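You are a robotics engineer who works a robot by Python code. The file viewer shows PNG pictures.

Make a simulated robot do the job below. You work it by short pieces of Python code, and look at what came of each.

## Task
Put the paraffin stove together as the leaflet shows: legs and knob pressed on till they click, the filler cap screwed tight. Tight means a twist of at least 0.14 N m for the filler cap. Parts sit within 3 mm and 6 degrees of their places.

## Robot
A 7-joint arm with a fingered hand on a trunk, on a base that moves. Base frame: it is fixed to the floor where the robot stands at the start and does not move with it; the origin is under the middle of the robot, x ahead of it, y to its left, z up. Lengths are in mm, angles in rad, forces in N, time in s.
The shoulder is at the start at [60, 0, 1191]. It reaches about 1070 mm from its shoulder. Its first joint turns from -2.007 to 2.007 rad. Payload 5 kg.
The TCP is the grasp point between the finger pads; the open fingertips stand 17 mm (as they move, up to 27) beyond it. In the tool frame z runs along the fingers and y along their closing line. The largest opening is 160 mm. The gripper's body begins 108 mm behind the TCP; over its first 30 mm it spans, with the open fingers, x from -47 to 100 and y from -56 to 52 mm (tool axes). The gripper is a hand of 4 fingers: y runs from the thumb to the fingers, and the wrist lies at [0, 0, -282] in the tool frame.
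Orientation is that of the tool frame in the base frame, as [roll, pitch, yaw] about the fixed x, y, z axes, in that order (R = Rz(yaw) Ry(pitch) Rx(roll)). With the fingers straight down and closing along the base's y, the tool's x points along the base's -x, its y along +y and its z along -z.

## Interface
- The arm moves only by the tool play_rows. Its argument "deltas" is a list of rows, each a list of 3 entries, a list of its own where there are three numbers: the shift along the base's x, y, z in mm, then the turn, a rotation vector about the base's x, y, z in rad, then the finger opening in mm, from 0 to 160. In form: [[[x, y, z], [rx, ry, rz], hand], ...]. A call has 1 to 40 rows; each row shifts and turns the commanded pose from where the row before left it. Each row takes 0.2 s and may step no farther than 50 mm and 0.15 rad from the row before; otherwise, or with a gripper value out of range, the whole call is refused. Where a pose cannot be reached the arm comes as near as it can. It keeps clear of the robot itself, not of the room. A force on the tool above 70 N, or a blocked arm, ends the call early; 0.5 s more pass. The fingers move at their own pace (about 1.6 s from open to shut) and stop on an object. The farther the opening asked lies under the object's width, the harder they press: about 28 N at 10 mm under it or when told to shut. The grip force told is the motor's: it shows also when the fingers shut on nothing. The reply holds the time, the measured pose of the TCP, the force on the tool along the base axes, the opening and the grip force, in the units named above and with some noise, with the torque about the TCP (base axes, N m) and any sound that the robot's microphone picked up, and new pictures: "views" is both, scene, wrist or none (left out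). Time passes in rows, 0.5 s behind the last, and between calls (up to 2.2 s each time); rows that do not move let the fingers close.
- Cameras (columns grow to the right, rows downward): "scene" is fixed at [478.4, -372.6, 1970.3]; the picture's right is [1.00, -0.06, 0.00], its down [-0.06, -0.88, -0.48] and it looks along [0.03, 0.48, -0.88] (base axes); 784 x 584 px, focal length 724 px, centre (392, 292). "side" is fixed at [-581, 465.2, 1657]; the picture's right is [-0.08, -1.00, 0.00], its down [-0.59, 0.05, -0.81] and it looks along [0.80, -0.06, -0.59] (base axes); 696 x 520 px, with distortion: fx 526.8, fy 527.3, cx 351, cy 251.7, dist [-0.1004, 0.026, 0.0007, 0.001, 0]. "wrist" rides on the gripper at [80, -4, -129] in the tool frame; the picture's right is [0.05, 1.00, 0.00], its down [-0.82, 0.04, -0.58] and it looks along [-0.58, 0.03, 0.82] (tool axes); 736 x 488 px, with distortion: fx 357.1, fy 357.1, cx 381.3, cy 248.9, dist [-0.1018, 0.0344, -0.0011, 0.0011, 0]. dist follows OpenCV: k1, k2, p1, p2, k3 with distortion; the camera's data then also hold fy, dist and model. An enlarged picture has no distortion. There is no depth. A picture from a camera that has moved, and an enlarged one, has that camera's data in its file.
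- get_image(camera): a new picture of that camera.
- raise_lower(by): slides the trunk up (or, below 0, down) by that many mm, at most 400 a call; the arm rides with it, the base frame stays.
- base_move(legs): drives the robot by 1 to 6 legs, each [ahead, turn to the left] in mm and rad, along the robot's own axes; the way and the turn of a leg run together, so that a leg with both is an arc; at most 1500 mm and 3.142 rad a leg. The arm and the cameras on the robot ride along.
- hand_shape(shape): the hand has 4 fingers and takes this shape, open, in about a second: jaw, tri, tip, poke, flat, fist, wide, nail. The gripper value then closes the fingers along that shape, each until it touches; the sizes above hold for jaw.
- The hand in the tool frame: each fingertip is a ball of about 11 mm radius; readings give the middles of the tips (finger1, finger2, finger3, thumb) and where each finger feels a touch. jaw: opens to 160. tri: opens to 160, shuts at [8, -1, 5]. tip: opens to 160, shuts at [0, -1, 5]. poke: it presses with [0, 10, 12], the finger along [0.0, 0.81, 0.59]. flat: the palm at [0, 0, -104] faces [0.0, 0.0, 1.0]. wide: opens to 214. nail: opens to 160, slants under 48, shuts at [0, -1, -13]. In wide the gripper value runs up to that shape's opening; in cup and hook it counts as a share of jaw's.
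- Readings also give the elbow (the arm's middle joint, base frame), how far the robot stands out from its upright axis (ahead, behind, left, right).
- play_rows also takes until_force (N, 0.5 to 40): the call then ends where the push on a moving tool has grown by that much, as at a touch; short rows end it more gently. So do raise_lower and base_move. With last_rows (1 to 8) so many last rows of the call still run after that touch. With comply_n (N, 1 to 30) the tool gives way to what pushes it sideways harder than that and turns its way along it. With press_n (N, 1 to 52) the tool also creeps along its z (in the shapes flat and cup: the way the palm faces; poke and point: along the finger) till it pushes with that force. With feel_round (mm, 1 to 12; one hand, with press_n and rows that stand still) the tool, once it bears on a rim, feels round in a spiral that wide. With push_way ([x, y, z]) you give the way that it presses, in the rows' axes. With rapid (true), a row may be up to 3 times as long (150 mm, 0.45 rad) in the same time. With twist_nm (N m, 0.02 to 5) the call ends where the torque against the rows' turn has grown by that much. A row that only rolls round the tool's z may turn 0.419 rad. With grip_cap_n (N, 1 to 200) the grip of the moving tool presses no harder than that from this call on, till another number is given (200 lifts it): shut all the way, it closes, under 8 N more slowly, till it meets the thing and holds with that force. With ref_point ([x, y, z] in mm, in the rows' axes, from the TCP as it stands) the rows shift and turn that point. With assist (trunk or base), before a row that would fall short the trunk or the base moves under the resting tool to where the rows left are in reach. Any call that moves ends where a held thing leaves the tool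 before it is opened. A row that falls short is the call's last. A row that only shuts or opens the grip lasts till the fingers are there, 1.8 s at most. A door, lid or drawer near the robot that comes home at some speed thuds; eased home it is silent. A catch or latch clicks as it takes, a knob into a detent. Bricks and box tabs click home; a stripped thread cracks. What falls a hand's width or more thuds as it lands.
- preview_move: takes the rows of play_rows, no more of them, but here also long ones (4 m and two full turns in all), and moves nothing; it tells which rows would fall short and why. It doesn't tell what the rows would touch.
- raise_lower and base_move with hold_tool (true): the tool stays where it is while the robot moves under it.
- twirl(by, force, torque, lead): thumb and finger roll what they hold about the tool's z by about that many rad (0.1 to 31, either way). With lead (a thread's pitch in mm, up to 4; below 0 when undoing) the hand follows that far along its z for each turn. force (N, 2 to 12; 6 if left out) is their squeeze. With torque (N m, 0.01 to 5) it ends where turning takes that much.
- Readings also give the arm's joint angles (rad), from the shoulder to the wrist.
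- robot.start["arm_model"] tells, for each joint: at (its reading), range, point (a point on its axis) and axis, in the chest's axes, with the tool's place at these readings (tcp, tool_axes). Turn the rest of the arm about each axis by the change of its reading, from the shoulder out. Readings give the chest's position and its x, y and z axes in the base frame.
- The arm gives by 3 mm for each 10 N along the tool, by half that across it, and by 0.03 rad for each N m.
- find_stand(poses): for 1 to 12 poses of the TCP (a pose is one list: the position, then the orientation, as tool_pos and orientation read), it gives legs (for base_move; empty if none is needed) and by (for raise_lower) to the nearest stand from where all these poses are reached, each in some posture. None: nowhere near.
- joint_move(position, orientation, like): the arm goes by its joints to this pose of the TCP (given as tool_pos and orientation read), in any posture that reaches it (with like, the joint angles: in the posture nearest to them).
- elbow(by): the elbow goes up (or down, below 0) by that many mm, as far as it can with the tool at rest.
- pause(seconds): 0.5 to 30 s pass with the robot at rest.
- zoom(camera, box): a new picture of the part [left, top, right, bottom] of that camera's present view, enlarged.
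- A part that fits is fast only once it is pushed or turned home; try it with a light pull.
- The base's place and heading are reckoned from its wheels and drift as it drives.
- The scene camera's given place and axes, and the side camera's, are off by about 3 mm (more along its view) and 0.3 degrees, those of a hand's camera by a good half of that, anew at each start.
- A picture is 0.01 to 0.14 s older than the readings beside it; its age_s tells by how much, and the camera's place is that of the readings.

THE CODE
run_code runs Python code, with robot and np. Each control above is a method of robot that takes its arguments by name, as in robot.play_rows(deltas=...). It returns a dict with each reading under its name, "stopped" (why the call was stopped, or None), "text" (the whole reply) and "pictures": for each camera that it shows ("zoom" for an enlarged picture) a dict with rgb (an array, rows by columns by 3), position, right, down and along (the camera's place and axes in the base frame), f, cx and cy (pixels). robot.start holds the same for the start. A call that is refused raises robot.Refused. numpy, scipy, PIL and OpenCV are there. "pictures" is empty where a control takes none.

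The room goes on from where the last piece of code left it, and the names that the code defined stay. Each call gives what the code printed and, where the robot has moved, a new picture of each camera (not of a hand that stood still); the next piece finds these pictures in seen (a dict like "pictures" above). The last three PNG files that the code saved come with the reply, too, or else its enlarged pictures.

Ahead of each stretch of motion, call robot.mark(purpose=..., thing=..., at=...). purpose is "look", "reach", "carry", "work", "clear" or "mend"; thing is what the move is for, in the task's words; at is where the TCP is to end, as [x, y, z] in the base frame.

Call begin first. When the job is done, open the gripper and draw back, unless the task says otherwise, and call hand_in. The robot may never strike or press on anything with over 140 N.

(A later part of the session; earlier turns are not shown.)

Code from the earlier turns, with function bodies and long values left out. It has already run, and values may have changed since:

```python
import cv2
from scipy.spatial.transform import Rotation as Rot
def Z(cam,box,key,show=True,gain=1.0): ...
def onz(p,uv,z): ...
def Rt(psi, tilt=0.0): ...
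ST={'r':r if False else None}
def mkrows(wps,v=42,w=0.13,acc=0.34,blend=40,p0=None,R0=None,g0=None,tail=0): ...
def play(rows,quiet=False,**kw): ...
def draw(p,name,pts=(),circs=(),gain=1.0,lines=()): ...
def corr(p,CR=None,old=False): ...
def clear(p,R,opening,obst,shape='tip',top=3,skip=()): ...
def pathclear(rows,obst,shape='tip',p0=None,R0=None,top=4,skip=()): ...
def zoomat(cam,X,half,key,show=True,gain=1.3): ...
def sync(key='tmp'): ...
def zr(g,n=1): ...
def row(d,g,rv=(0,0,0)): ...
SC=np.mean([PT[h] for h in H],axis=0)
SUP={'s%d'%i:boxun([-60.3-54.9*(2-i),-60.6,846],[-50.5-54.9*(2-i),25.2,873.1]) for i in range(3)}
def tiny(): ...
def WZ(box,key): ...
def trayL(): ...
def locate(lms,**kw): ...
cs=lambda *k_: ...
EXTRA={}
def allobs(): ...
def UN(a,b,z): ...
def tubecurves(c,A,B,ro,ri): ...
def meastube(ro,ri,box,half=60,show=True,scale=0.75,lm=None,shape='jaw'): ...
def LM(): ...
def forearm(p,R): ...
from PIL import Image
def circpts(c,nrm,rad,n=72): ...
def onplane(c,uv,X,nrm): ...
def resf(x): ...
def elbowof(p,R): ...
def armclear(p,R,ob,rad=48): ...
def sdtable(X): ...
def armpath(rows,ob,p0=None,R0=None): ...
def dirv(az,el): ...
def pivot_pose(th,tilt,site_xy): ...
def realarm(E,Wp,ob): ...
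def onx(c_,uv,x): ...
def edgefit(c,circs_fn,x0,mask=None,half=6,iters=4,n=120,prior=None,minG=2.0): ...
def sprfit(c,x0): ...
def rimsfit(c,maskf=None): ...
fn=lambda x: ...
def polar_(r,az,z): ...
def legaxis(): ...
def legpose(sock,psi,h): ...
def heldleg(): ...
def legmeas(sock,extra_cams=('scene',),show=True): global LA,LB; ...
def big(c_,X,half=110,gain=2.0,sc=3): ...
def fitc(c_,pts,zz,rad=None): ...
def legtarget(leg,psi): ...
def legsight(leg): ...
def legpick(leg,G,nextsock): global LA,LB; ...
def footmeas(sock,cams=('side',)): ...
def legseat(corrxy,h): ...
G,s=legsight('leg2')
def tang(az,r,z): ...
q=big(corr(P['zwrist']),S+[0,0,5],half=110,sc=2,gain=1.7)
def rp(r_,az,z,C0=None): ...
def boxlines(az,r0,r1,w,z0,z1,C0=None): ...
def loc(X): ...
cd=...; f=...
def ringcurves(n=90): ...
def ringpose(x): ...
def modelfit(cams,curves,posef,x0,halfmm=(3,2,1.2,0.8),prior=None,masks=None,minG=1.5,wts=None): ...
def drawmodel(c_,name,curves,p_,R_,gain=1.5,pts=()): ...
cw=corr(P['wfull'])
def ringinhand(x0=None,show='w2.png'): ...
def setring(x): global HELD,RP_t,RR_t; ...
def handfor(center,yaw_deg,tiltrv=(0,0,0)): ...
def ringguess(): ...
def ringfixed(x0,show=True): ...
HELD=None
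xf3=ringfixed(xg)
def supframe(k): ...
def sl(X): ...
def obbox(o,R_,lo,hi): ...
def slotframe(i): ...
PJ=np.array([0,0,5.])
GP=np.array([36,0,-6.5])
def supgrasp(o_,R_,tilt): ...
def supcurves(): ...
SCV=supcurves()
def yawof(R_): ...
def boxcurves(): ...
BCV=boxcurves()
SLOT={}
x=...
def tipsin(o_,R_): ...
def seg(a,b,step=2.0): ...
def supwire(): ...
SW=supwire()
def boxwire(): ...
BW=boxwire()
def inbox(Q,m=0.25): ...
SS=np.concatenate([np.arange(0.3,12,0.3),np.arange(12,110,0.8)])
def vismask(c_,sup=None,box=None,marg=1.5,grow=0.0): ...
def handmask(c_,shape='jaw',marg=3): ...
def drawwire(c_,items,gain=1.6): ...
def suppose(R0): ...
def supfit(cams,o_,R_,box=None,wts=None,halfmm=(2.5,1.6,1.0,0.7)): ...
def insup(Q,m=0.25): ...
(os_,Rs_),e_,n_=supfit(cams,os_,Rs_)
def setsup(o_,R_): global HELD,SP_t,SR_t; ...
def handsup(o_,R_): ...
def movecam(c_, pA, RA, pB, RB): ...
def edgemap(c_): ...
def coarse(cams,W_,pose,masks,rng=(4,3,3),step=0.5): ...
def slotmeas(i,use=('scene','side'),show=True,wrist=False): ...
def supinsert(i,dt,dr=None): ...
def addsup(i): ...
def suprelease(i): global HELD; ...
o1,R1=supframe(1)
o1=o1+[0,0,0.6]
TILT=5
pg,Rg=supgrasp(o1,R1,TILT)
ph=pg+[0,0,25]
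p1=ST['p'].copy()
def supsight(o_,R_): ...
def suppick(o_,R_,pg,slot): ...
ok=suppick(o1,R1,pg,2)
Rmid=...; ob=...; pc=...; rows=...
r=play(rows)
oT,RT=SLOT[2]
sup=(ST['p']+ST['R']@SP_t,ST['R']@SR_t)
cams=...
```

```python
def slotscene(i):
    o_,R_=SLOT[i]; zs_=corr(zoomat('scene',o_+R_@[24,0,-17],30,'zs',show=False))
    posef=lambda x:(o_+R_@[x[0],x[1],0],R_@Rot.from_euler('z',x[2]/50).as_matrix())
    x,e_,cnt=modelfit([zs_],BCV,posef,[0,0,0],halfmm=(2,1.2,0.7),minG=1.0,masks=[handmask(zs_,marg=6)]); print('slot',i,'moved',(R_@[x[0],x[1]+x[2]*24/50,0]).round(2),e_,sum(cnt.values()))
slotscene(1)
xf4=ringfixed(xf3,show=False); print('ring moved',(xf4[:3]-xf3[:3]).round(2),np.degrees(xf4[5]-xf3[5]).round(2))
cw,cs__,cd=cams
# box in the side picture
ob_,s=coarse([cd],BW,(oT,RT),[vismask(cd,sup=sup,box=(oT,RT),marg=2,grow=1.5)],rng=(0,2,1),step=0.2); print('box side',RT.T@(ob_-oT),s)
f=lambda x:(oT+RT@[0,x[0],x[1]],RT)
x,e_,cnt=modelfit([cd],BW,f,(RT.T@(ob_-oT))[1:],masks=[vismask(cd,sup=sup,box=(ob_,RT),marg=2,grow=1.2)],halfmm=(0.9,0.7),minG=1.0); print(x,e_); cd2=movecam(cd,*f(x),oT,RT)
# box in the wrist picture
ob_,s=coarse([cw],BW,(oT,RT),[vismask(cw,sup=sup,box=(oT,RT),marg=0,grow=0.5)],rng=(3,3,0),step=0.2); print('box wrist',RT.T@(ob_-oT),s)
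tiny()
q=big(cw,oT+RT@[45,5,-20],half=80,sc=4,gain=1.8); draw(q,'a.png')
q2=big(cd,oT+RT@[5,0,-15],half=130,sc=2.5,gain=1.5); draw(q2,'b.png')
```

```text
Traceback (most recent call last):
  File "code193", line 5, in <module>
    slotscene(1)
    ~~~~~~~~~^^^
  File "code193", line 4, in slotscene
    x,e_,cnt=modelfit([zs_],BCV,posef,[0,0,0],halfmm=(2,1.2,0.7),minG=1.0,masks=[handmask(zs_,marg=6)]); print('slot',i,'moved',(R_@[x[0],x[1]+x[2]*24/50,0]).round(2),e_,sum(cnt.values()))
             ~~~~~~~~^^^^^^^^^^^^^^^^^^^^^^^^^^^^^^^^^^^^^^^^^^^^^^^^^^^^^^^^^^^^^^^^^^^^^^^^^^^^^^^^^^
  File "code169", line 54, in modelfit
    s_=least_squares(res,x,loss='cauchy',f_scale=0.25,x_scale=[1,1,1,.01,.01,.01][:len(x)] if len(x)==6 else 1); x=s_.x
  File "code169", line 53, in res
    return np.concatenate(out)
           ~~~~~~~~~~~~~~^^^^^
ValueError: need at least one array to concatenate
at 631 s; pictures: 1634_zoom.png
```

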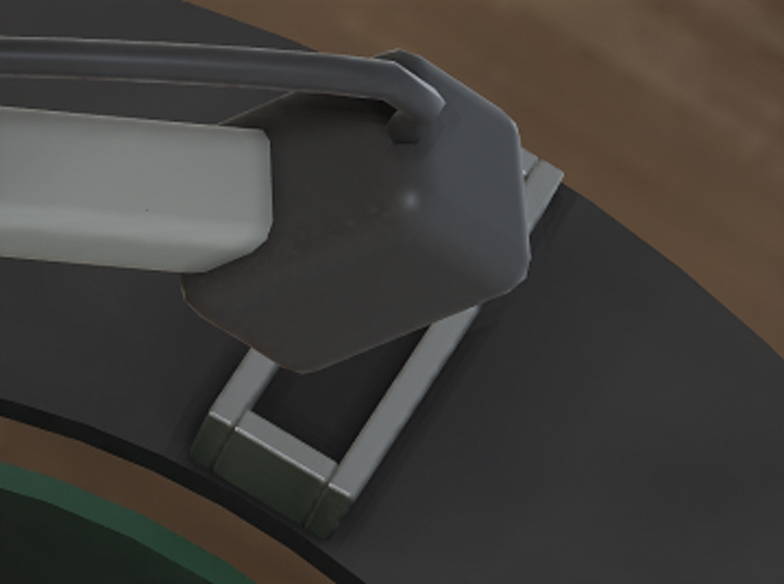

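```python
xf4=ringfixed(xf3,show=False); print('ring moved',(xf4[:3]-xf3[:3]).round(2),np.degrees(xf4[5]-xf3[5]).round(2))
cw,cs__,cd=cams
ob_,s=coarse([cd],BW,(oT,RT),[vismask(cd,sup=sup,box=(oT,RT),marg=2,grow=1.5)],rng=(0,2,1),step=0.2); print('box side',RT.T@(ob_-oT),s)
f=lambda x:(oT+RT@[0,x[0],x[1]],RT)
x,e_,cnt=modelfit([cd],BW,f,(RT.T@(ob_-oT))[1:],masks=[vismask(cd,sup=sup,box=(ob_,RT),marg=2,grow=1.2)],halfmm=(0.9,0.7),minG=1.0); print(x,e_); cd2=movecam(cd,*f(x),oT,RT)
tiny()
q=big(cw,oT+RT@[45,5,-20],half=80,sc=4,gain=1.8); draw(q,'a.png')
q2=big(cd,oT+RT@[5,0,-15],half=130,sc=2.5,gain=1.5); draw(q2,'b.png')
```

```text
ring [ 703.97  -34.22 1065.35] [  0.09  -0.01 -69.54] 0.14 {(0, 'out'): 72, (0, 'in'): 51, (0, 'h1'): 15, (0, 'h2'): 14, (0, 'b1'): 25, (0, 'b2'): 17, (1, 'out'): 27, (1, 'in'): 45, (1, 'h0'): 13, (1, 'h2'): 17, (1, 'b0'): 12}
C hole top - pin tip [ 0.04 -1.14 -8.31]
B hole top - pin tip [-0.04 -0.86 -8.07]
A hole top - pin tip [ 0.14 -0.88 -8.14]
ring moved [ 0.  -0.2 -0. ] 0.2
box side [-0.  -1.2  0.2] 0.8395898575473688
[-1.1  0.2] 0.14
at 631 s; pictures: t.png, a.png, b.png
```

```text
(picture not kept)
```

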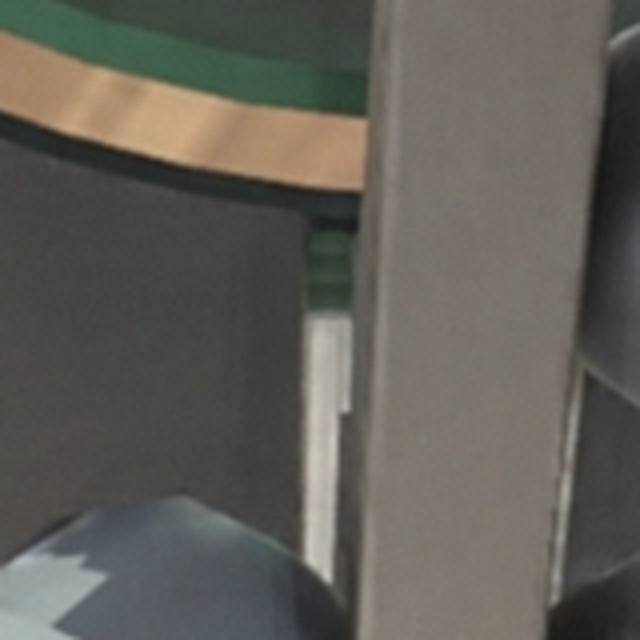

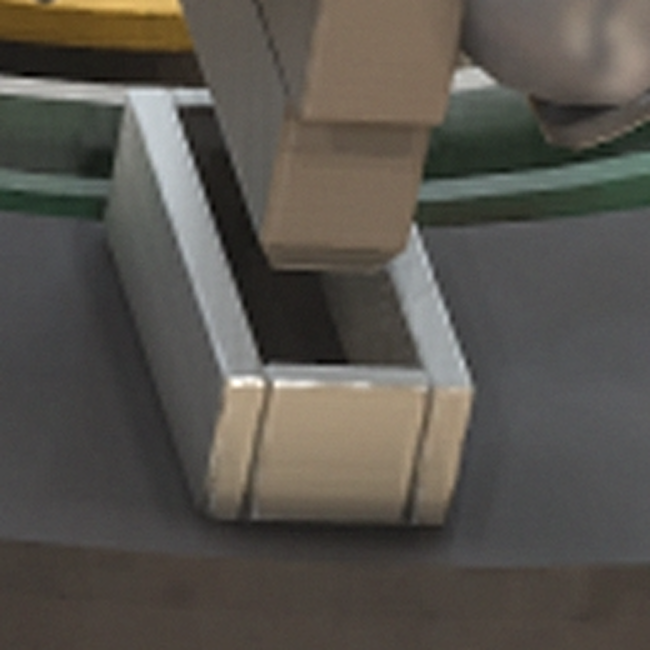

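```python
cs2=movecam(cs__,oT+RT@[0,-0.55,0],RT,oT,RT)
def relof(s,i):
    oT,RT=SLOT[i]; return (RT.T@(s[0]+s[1]@[24,0,-28]-oT-RT@[24,0,-17.2])).round(2),np.degrees(Rot.from_matrix(RT.T@s[1]).as_rotvec()).round(2)
print('hand',*relof(sup,2))
cc=[cs2,cd2]
o_,s=coarse(cc,SW,sup,[vismask(c_,sup=sup,box=(oT,RT),marg=1) for c_ in cc],rng=(3,3.5,2.5)); sup2=(o_,sup[1]); print('coarse',*relof(sup2,2),s)
sup3,e_,n_=supfit(cc,*sup2,box=(oT,RT),halfmm=(1.0,0.9,0.7,0.6)); print('fit',*relof(sup3,2),e_,n_)
# wrist: box corner (inner end, top, thumb side) against the support as it lies in the hand
for uv,Q in (((303,312),(47.55,8.33,-17.2)),((305,226),(47.55,8.33,-28))):
    X=onz(q,uv,(oT+RT@Q)[2]+ (sup[0][2]-sup3[0][2])); off=RT.T@(X-oT-RT@Q); print('wrist: box seen off',off.round(2),'-> sole',(relof(sup,2)[0]-off)[:2].round(2))
for c_,nm in zip(cc,'ab'): Image.fromarray(drawwire(c_,[(SW,sup3,vismask(c_,sup=sup3,box=(oT,RT),marg=0),(0,255,255)),(BW,(oT,RT),vismask(c_,sup=sup3,box=(oT,RT),marg=0),(255,255,0))])).save(nm+'.png')
```

```text
hand [ 0.59 -0.61  6.46] [ 0.18  0.08 -0.22]
coarse [1.1  1.39 5.46] [ 0.18  0.08 -0.22] 0.7299131399310582
fit [1.55 1.41 5.18] [-0.33 -0.39  0.17] 0.1 [13, 115]
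wrist: box seen off [ 0.24 -2.01  1.47] -> sole [0.35 1.4 ]
wrist: box seen off [ 0.41 -2.22  1.47] -> sole [0.18 1.61]
at 631 s; pictures: a.png, b.png
```

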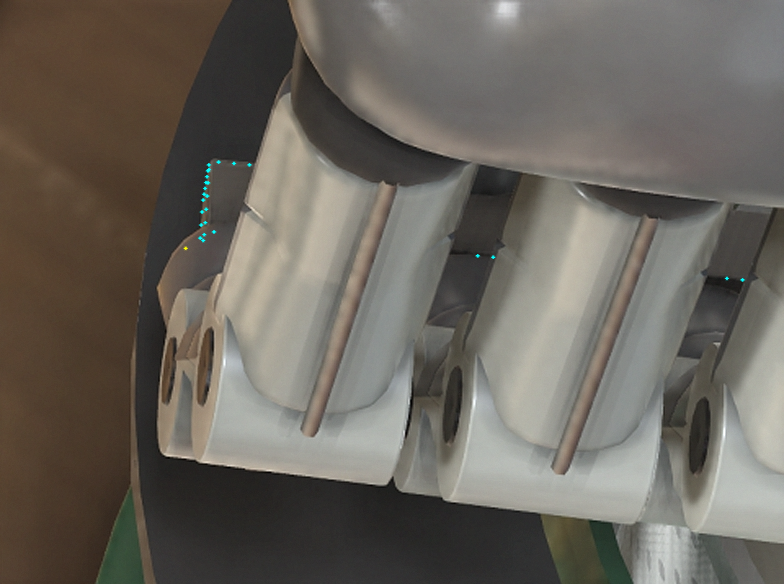

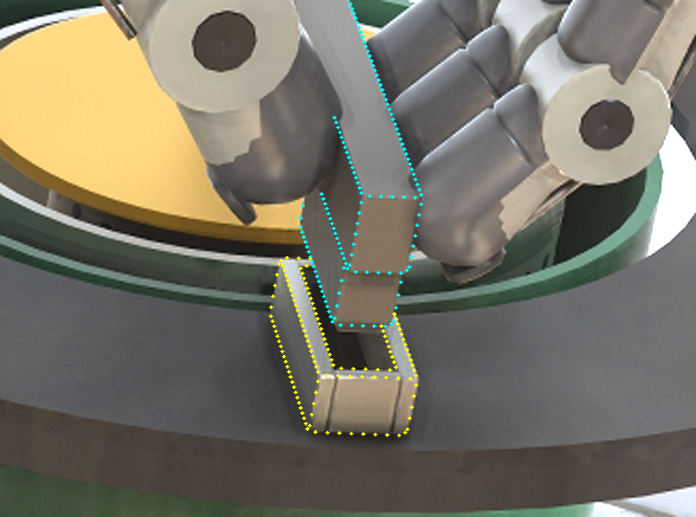

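```python
left=supinsert(2,np.array([1.4,1.45,5.2]))
zoomat('side',oT+RT@[28,0,-12],20,'zd',gain=1.6)
```

```text
t 633.6 pos [610.8, -20.2, 1093.8] psi 171.0 z [-0.1  -0.04 -0.99] F [-0.3, -0.9, 1.4] M [0.03, 0.06, 0.01] w 4.6 ff 12.3 stop stopped in row 11: the force on the tool changed by as much as was asked; the commanded pose now lies on the row's line, as far along as the tool got
    fingertips: [[30.0, 11.6, 5.9], [0.1, 12.4, 5.9], [-29.3, 10.4, 6.9], [0.3, -17.2, 3.4]]
    touch: [[28.8, 2.3, 6.1], [-0.4, 3.1, 6.0], [-30.5, 2.7, 6.6], [-0.4, -7.0, 5.0]]
    joint angles: [-0.042, 0.286, -0.798, 1.951, -0.182, 1.29, 1.234]
    joints allow a turn about the tool's z of: [3.491, -4.363]
    stops so far: 1
    stopped in row 11: the force on the tool changed by as much as was asked; the commanded pose now lies on the row's line, as far along as the tool got
sank 17.0 of 16.0
at 634 s; pictures: scene, wrist, side, zd.png
```

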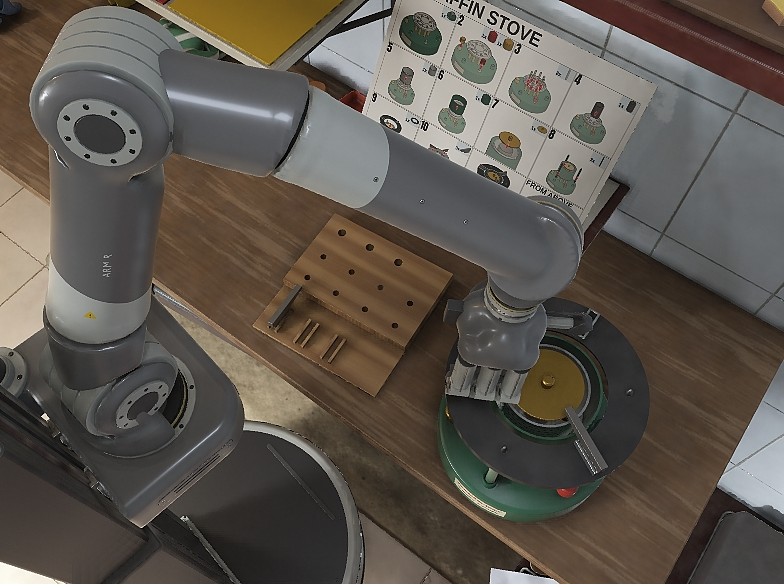

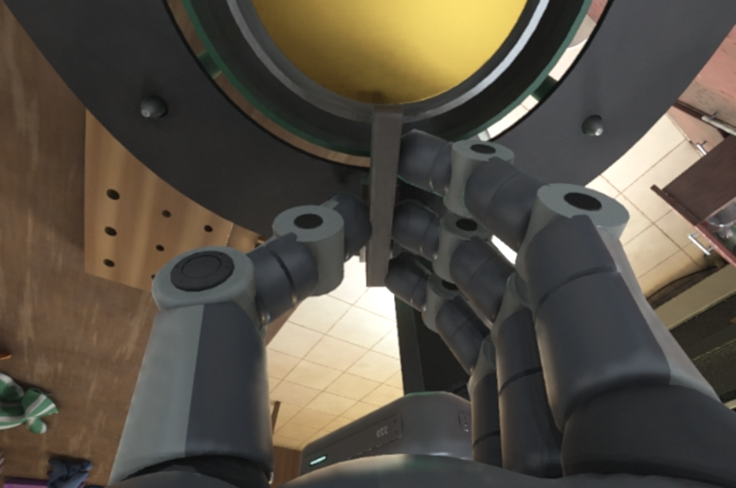

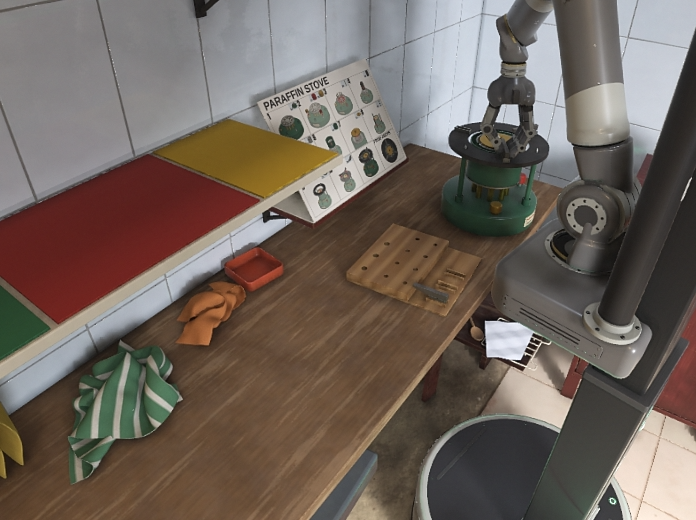

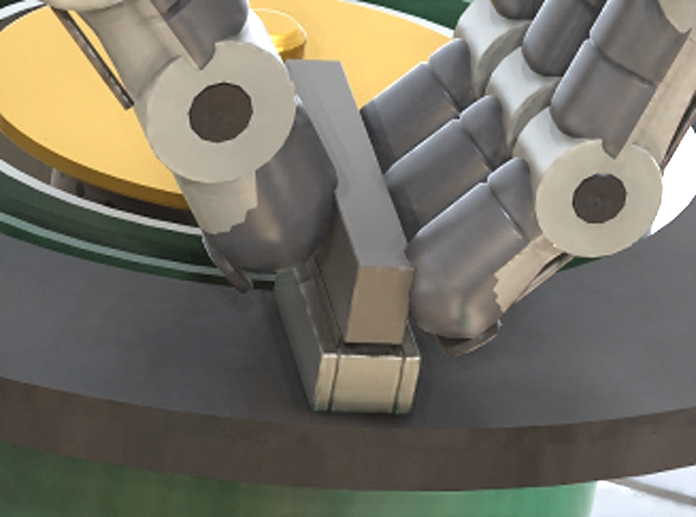

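```python
suprelease(2)
o0,R0_=supframe(0); o0=o0+[0,0,0.6]; TILT=5
pg,Rg=supgrasp(o0,R0_,TILT); ph=pg+[0,0,25]; ob=allobs(); p1=ST['p'].copy()
Rmid=Rot.from_rotvec(0.45*Rot.from_matrix(Rg@ST['R'].T).as_rotvec()).as_matrix()@ST['R']
rows=mkrows([(p1+[-20,15,8],None,22),(UN(290,415,1130),Rmid,22),(ph+[18,-2,95],Rg,22),(ph,Rg,22)],v=42,acc=0.34,blend=55)
pc=pathclear(rows,ob,shape='jaw',top=6); print(len(rows),pc,armpath(rows,ob),clear(pg,Rg,22,ob,'jaw',top=6),armclear(pg,Rg,ob)); assert pc[0][0]>8
robot.mark(purpose='reach',thing='pan support',at=[float(v) for v in pg])
r=play(rows); print(r['elbow'])
supsight(o0,R0_)
o_,R_=SLOT[1]; zs_=corr(zoomat('scene',o_+R_@[24,0,-17],30,'zs',show=False))
posef=lambda x:(o_+R_@[x[0],x[1],0],R_@Rot.from_euler('z',x[2]/50).as_matrix())
x,e_,cnt=modelfit([zs_],BCV,posef,[0,0,0],halfmm=(2,1.2,0.7),minG=1.0); print('slot 1 moved',x.round(2),e_); SLOT[1]=posef(x); tiny()
```

```text
15 [(12.6, 14, 'f1', 's0'), (13.3, 14, 'th', 's0'), (14.4, 14, 'f2', 's0'), (16.4, 14, 'f3', 's0'), (19.4, 14, 'f1', 'upper'), (21.9, 0, 'th', 'sup2')] ('L', 312, 510, 'clear', (110.2, 'high'), 'ang', 26) [(5.0, 'f3', 's0'), (5.2, 'f2', 's0'), (5.4, 'f1', 's0'), (6.0, 'th', 's0'), (6.5, 'f1', 'upper'), (7.8, 'th', 'lower')] (314, [(119.1, 'high'), (126.2, 'shelf')], 22)
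t 639.7 pos [326.2, 207.7, 898.7] psi -125.1 z [ 0.01 -0.12 -0.99] F [-0.4, 0.3, 0.9] M [-0.02, 0.02, 0.01] w 20.0 ff 0.1 stop None
    fingertips: [[29.4, 20.7, 5.7], [0.0, 21.8, 7.1], [-29.7, 21.6, 7.2], [0.1, -23.2, 4.0]]
    joint angles: [-0.613, 0.342, -0.262, 2.52, -0.07, 0.456, 1.52]
    joints allow a turn about the tool's z of: [3.316, -5.411]
    stops so far: 1
[224.6, 123.7, 1540.2]
locate [-0.29  1.27 -1.69  0.67  0.38  0.64] [('holew4', 0.96, 0.07), ('holew5', 0.95, 0.12), ('holew6', 0.95, 0.14)]
support off [ 0.37 -0.09  0.05] 0.11 88 pinch [37.71  0.36 18.21] [[67.0, -20.4, 16.4], [37.6, -21.5, 17.9], [8.1, -21.3, 20.6], [37.8, 23.6, 17.3]]
slot 1 moved [ 0.21 -0.55  0.5 ] 0.11
at 640 s; pictures: scene, wrist, side, w2.png, t.png
```

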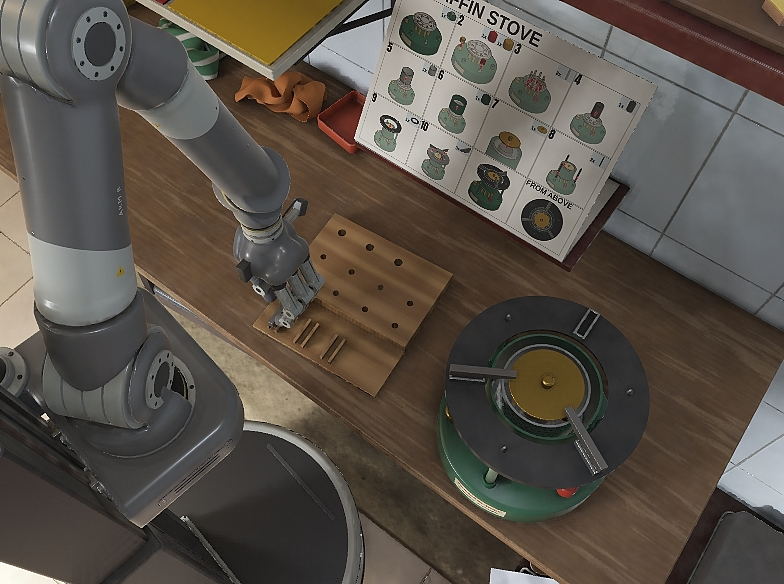

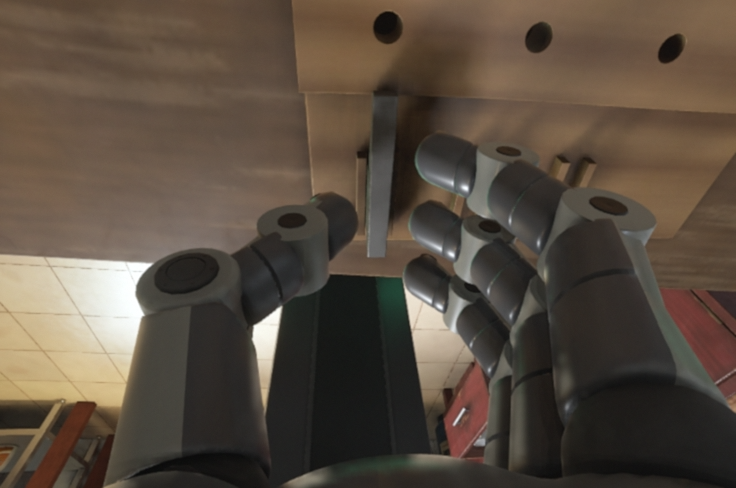

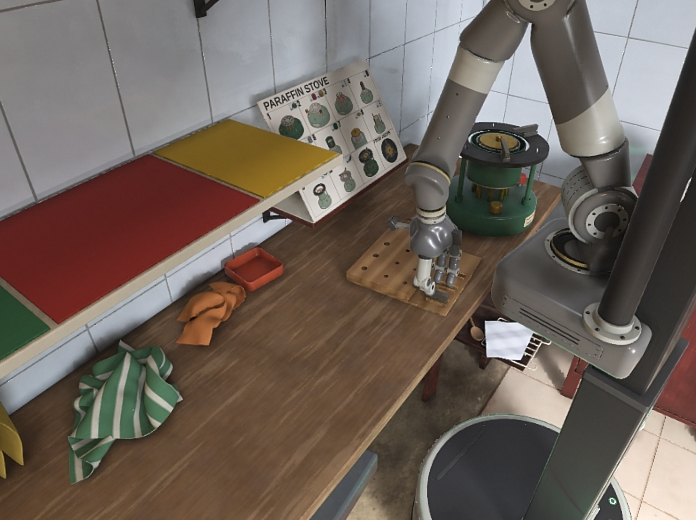

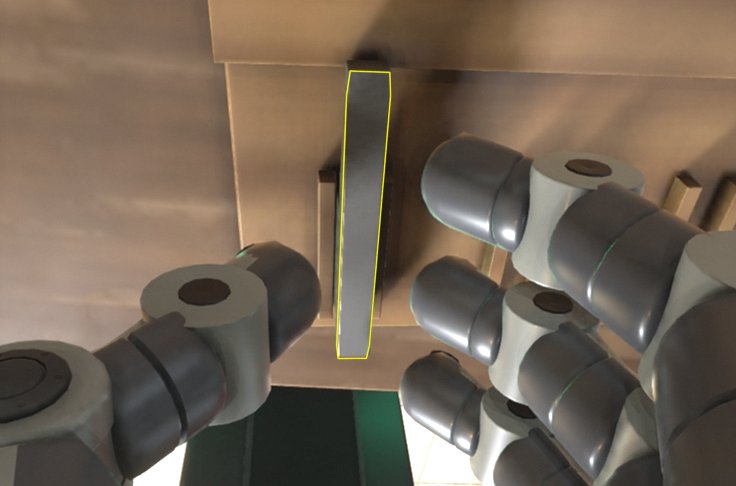

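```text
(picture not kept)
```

```python
ok=suppick(o0,R0_,pg,1)
if ok:
    SUP.pop('s0'); ob=allobs()
    oT,RT=SLOT[1]; pe,Re=handsup(oT+[0,0,10.8+5],RT); p0=ST['p'].copy()
    def yawed(R,deg): return Rot.from_euler('z',deg,degrees=True).as_matrix()@R
    rows=mkrows([(p0+[30,15,100],yawed(ST['R'],8),0),(UN(270,470,1125),yawed(ST['R'],65),0),(UN(430,520,1136),yawed(Re,-45),0),(pe+[-10,8,28],Re,0),(pe,Re,0)],v=40,w=0.135,acc=0.3,blend=55)
    USEHELD=True; pc=pathclear([[a,b,8] for a,b,_ in rows],ob,shape='jaw',top=8); USEHELD=False; print(len(rows),pc,armpath(rows,ob))
    print(robot.preview_move(deltas=rows+[row([0,0,-16],0)])['text'])
```

```text
pinch error [-0.61 -0.77  0.58] [[64.7, -21.5, -7.6], [35.3, -22.7, -6.3], [5.7, -22.4, -3.7], [35.4, 22.4, -6.8]]
4.5 12.1 ['touch: [[30.0, 6.0, 5.0], [-0.1, 3.9, 5.8], [-30.0, 4.3, 6.4], [0.4, -5.9, 5.4]]']
t 644.1 pos [326.9, 205.3, 903.2] psi -125.2 z [ 0.01 -0.12 -0.99] F [-0.7, 0.5, -1.6] M [0.03, -0.04, 0.0] w 4.6 ff 11.0 stop None
    fingertips: [[30.1, 13.5, 6.2], [0.5, 13.1, 7.2], [-30.1, 12.6, 7.4], [-0.1, -16.3, 4.2]]
    touch: [[29.0, 5.4, 5.7], [0.8, 3.9, 5.5], [-30.3, 3.6, 6.3], [-0.3, -6.0, 5.0]]
    joint angles: [-0.621, 0.321, -0.274, 2.529, -0.077, 0.468, 1.517]
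    joints allow a turn about the tool's z of: [3.316, -5.411]
    stops so far: 1
in hand [-0.07 -0.61 -0.02] [ 2.55 -0.11 -1.04] 0.14 [139, 96, 30]
29 [(5.0, 28, 'held', 'box1'), (14.3, 28, 'th', 'box1'), (15.6, 28, 'held', 'ringS'), (17.4, 28, 'f2', 'box1'), (20.3, 28, 'f1', 'box1'), (20.3, 28, 'f3', 'box1'), (24.7, 0, 'f1', 'upper'), (25.6, 27, 'held', 'casingS')] ('L', 314, 636, 'clear', (64.3, 'high'), 'ang', 29)
every row is in reach
fingertips at the last pose, as now bent (base frame): [[735.0, 21.0, 1086.0], [754.0, 45.0, 1088.0], [772.0, 68.0, 1091.0], [777.0, 27.0, 1088.0]]
at 644 s; pictures: scene, wrist, side, t.png, a.png
```

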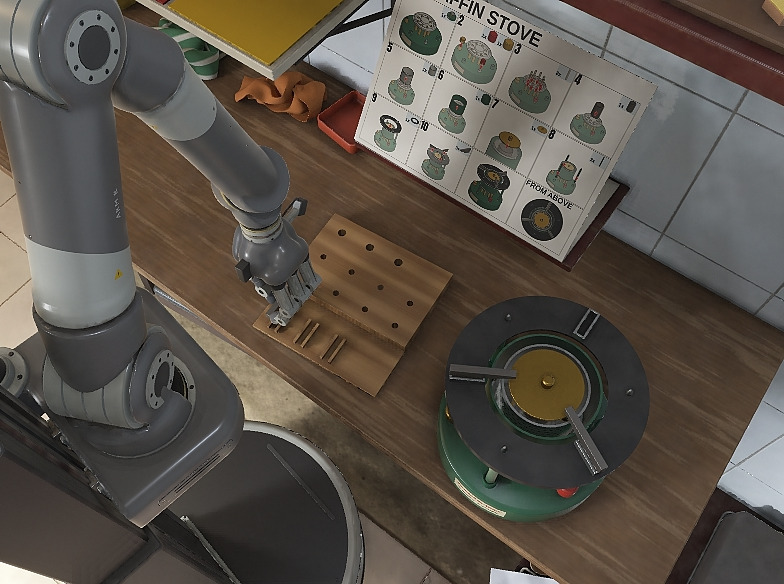

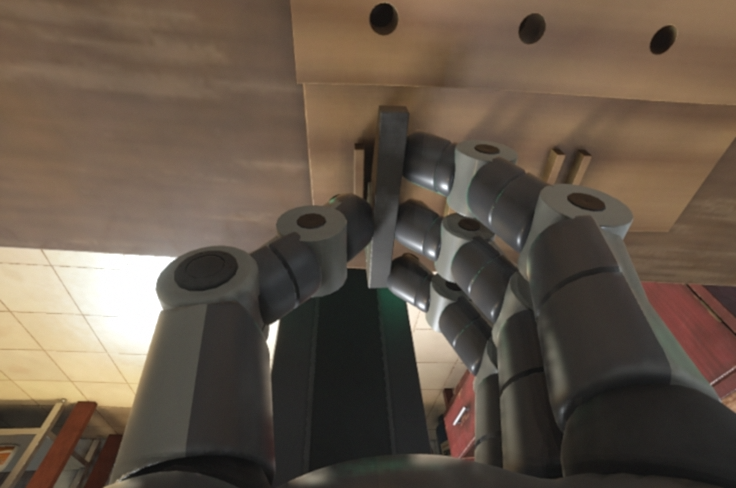

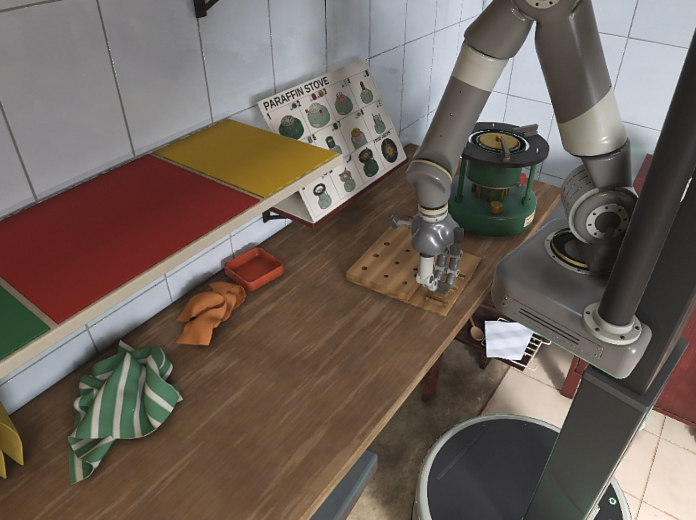

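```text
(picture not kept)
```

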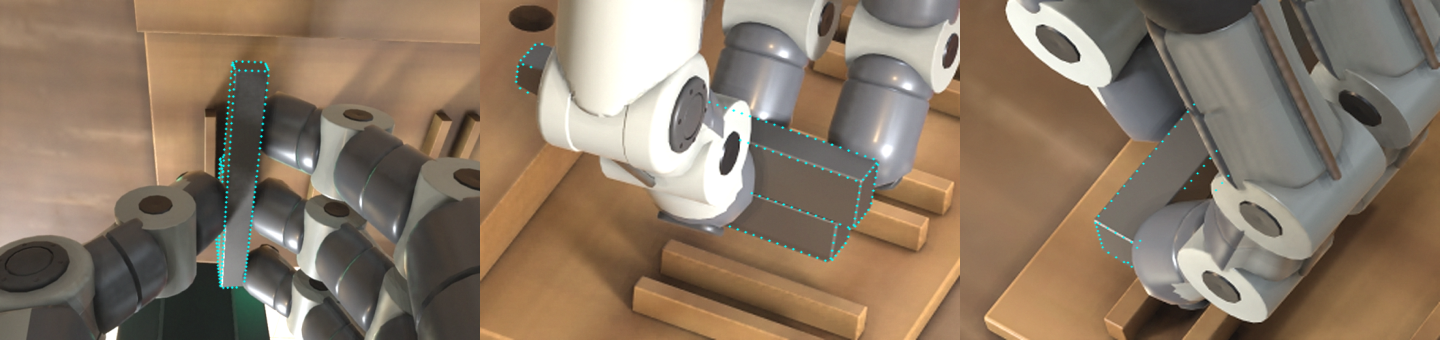

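```python
r=play(rows); print(r['elbow']); sync()
oT,RT=SLOT[1]; sup=(ST['p']+ST['R']@SP_t,ST['R']@SR_t); print(relof(sup,1))
cams=[WZ([290,90,480,330],'w11')]+[corr(zoomat(cam,oT+RT@[34,0,-8],{'scene':40,'side':20}[cam],'z'+cam,show=False)) for cam in ('scene','side')]
for c_,nm in zip(cams,'abc'): Image.fromarray(drawwire(c_,[(SW,sup,vismask(c_,sup=sup,box=(oT,RT),marg=0),(0,255,255)),(BW,(oT,RT),vismask(c_,sup=sup,box=(oT,RT),marg=0),(255,255,0))])).save(nm+'.png')
```

```text
t 650.4 pos [765.5, 36.3, 1110.7] psi 52.6 z [-0.04  0.15 -0.99] F [-0.5, 0.6, -1.0] M [-0.04, -0.01, 0.0] w 4.8 ff 12.1 stop None
    fingertips: [[30.1, 13.5, 6.2], [0.2, 12.2, 5.6], [-30.2, 12.2, 6.2], [-0.1, -16.3, 4.2]]
    touch: [[30.4, 3.4, 5.8], [0.7, 4.2, 5.8], [-30.3, 3.3, 6.3], [-0.2, -6.0, 4.8]]
    joint angles: [0.539, 0.529, -0.171, 1.449, -0.159, 1.442, -2.979]
    joints allow a turn about the tool's z of: [6.283, -0.175]
    stops so far: 1
[396.2, -2.6, 1501.4]
(array([1.06, 0.38, 6.05]), array([0.23, 0.26, 0.08]))
at 650 s; pictures: scene, wrist, side, a.png, b.png, c.png
```

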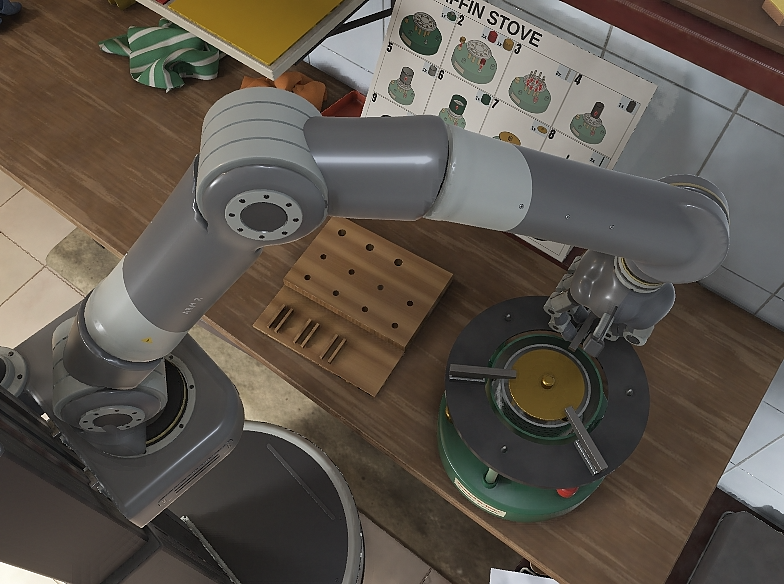

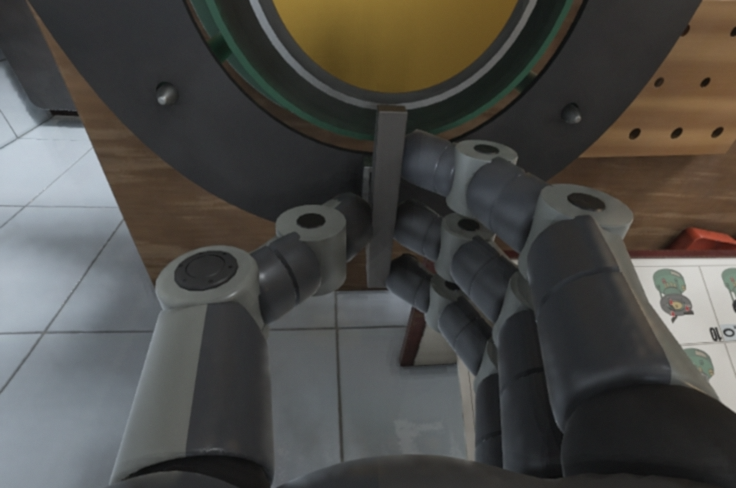

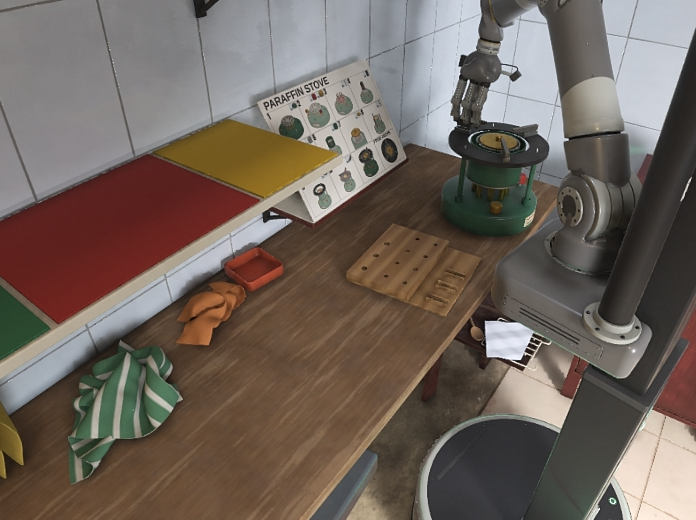

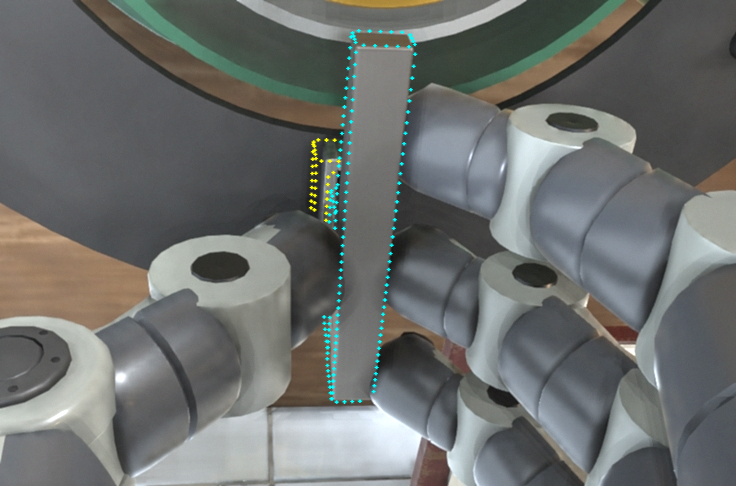

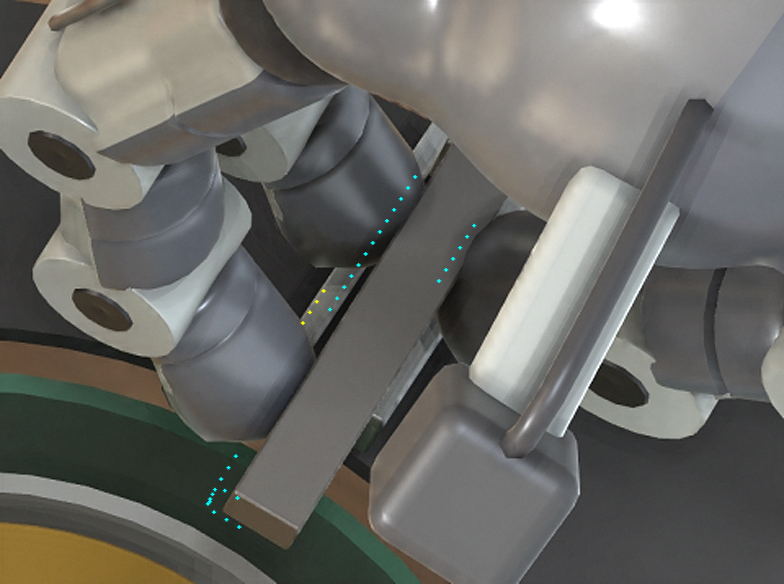

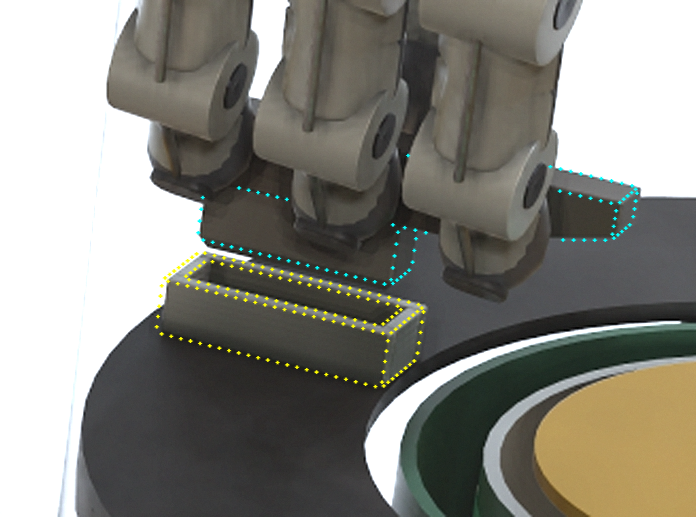

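```python
cw,cs__,cd=cams
e1,e2=np.array(cd['right']),np.array(cd['down']); f=lambda x:(oT+e1*x[0]+e2*x[1],RT)
x,e_,cnt=modelfit([cd],BW,f,[0,0],masks=[vismask(cd,sup=sup,box=(oT,RT),marg=1,grow=1.2)],halfmm=(1.4,1.0,0.7),minG=0.8); print('box side',x,e_); cd2=movecam(cd,*f(x),oT,RT)
def scmask(sup_):
    o=np.array(cs__['position'])
    def m(nm,X,uv):
        d_=o-X; d_/=np.linalg.norm(d_); Q=X+SS[:,None]*d_
        return (not insup((Q-sup_[0])@sup_[1]).any()) and uv[1]>165
    return m
cc=[cs__,cd2]
o_,s=coarse(cc,SW,sup,[scmask(sup),vismask(cd2,sup=sup,box=(oT,RT),marg=0)],rng=(3,4,2.5)); sup2=(o_,sup[1]); print('coarse',*relof(sup2,1),s)
f,cen=suppose(sup2[1]); x=np.array([*(sup2[0]+sup2[1]@cen),0,0,0])
x,e_,cnt=modelfit(cc,SW,f,x,masks=[scmask(sup2),vismask(cd2,sup=sup2,box=(oT,RT),marg=0)],halfmm=(1.0,0.8,0.6),minG=0.8,prior=lambda x:x[3:]*20); sup3=f(x); print('fit',*relof(sup3,1),e_)
X=onz(cw,(324,158),(oT+RT@[47.55,8.33,-17.2])[2]+sup[0][2]-sup3[0][2]); off=RT.T@(X-oT-RT@[47.55,8.33,-17.2]); print('wrist -> sole',(relof(sup,1)[0]-off)[:2].round(2))
Image.fromarray(drawwire(cs__,[(SW,sup3,scmask(sup3),(0,255,255)),(BW,(oT,RT),lambda *a:True,(255,255,0))])).save('a.png')
Image.fromarray(drawwire(cd2,[(SW,sup3,vismask(cd2,sup=sup3,box=(oT,RT),marg=0),(0,255,255)),(BW,(oT,RT),vismask(cd2,sup=sup3,box=(oT,RT),marg=0),(255,255,0))])).save('b.png')
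```

```text
box side [ 0.81 -0.08] 0.1
coarse [0.06 2.38 5.56] [0.23 0.26 0.08] 0.6408859008920105
fit [-0.05  1.15  5.77] [-1.85  0.75  0.42] 0.09
wrist -> sole [0.21 2.15]
at 650 s; pictures: a.png, b.png
```

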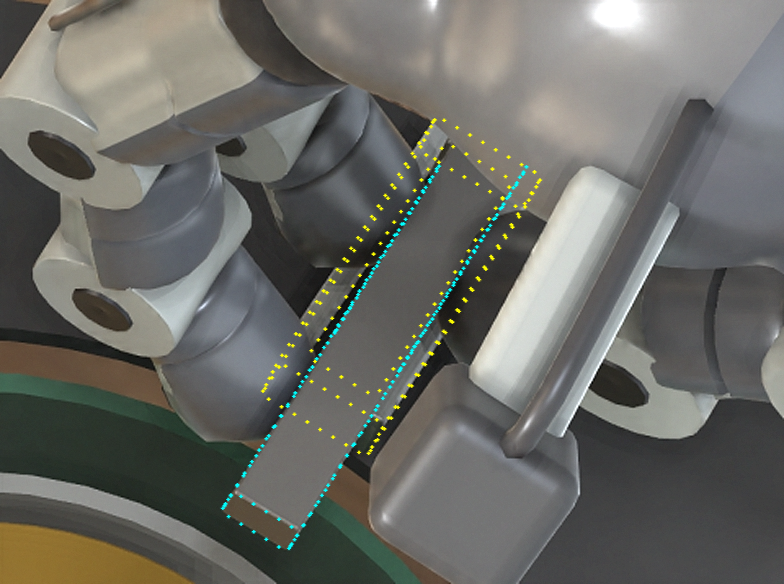

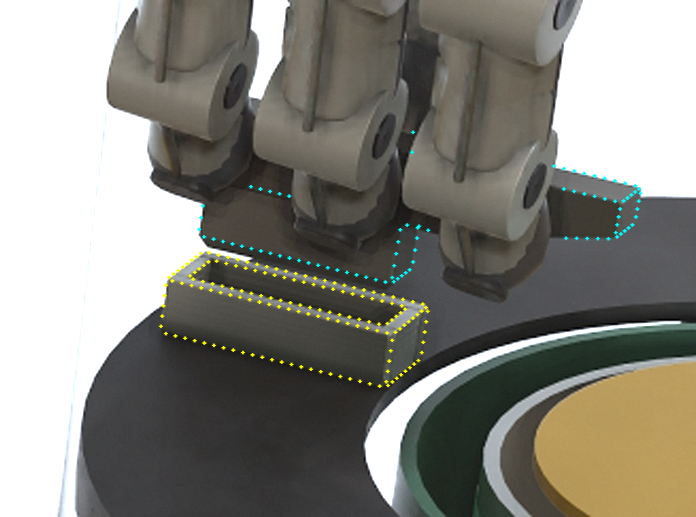

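```python
left=supinsert(1,np.array([0.05,1.45,5.7]),np.array([-1.2,0.4,0.2]))
zoomat('side',oT+RT@[34,0,-12],20,'zd',gain=1.6)
```

```text
t 653.0 pos [763.2, 38.4, 1094.4] psi 52.5 z [-0.03  0.13 -0.99] F [0.1, -0.8, 0.7] M [0.0, -0.06, 0.0] w 4.9 ff 12.1 stop stopped in row 11: the force on the tool changed by as much as was asked; the commanded pose now lies on the row's line, as far along as the tool got
    fingertips: [[30.1, 13.5, 6.2], [0.2, 12.2, 5.6], [-30.2, 12.2, 6.2], [-0.1, -16.3, 4.2]]
    touch: [[30.2, 4.0, 4.8], [0.6, 4.2, 6.0], [-29.8, 3.7, 4.7], [-0.5, -5.8, 5.1]]
    joint angles: [0.522, 0.532, -0.173, 1.484, -0.154, 1.379, -2.943]
    joints allow a turn about the tool's z of: [6.283, -0.175]
    stops so far: 1
    stopped in row 11: the force on the tool changed by as much as was asked; the commanded pose now lies on the row's line, as far along as the tool got
sank 16.3 of 16.5
at 653 s; pictures: scene, wrist, side, zd.png
```

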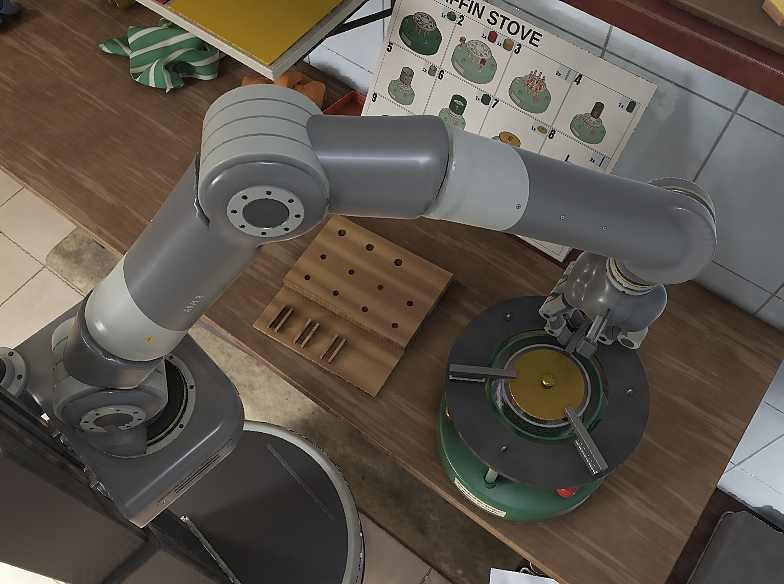

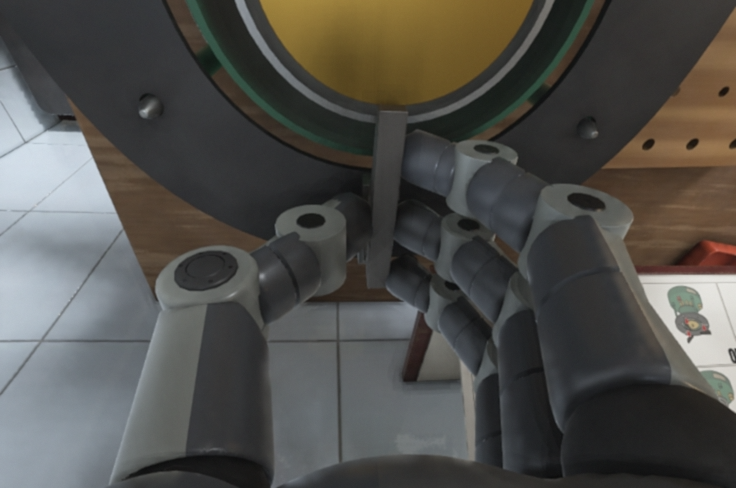

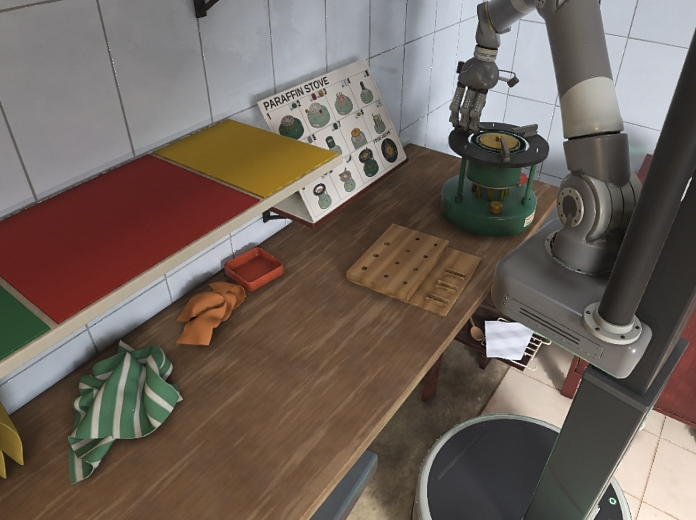

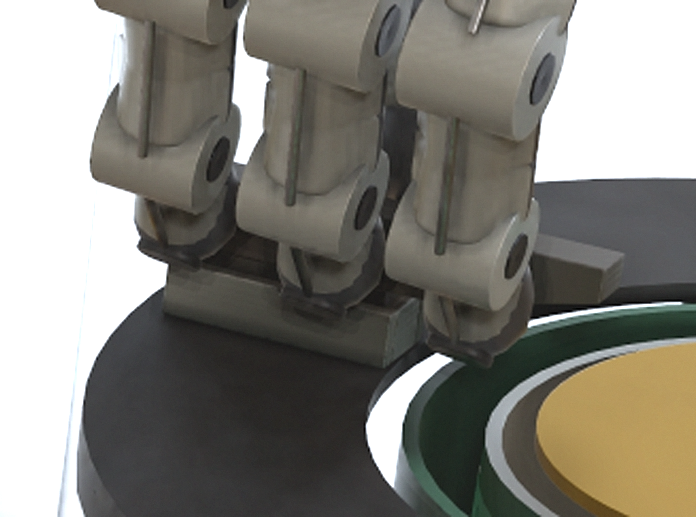

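```python
suprelease(1); ob=allobs(); p1=ST['p'].copy()
pf=UN(110,450,1095); Rf=Rt(10,0)
rows=mkrows([(p1+[-35,20,14],None,50),(UN(330,480,1140),None,120),(pf,Rf,160)],v=42,acc=0.3,blend=60,tail=1)
pc=pathclear(rows,ob,shape='jaw',top=5); print(len(rows),pc,armpath(rows,ob)); assert pc[0][0]>15
robot.mark(purpose='clear',thing='stove',at=[float(v) for v in pf])
r=play(rows); sync()
zd_=corr(zoomat('side',SC*[1,1,0]+[0,0,965],88,'zd',gain=1.35)); zs_=corr(zoomat('scene',SC*[1,1,0]+[0,0,990],165,'zs',gain=1.5))
Z('scene',[345,0,665,275],'zl',gain=1.15)
```

```text
16 [(21.4, 0, 'th', 'sup1'), (26.2, 0, 'f1', 'sup1'), (28.6, 0, 'f2', 'sup1'), (31.0, 0, 'f3', 'sup1'), (36.5, 0, 'th', 'box1')] ('L', 408, 635, 'clear', (61.9, 'high'), 'ang', 58)
t 659.4 pos [380.0, 267.7, 1096.0] psi 10.1 z [-0. -0. -1.] F [-0.4, 0.3, 0.2] M [0.05, -0.03, -0.03] w 159.4 ff 0.1 stop None
    fingertips: [[30.0, 91.3, 6.0], [0.4, 90.9, 6.6], [-29.7, 90.2, 5.9], [-0.6, -90.7, 4.9]]
    joint angles: [-0.002, -0.038, 0.255, 2.244, -0.286, 1.096, -1.093]
    joints allow a turn about the tool's z of: [4.014, -1.92]
    stops so far: 1
at 659 s; pictures: scene, wrist, side, zd.png, zs.png, zl.png
```

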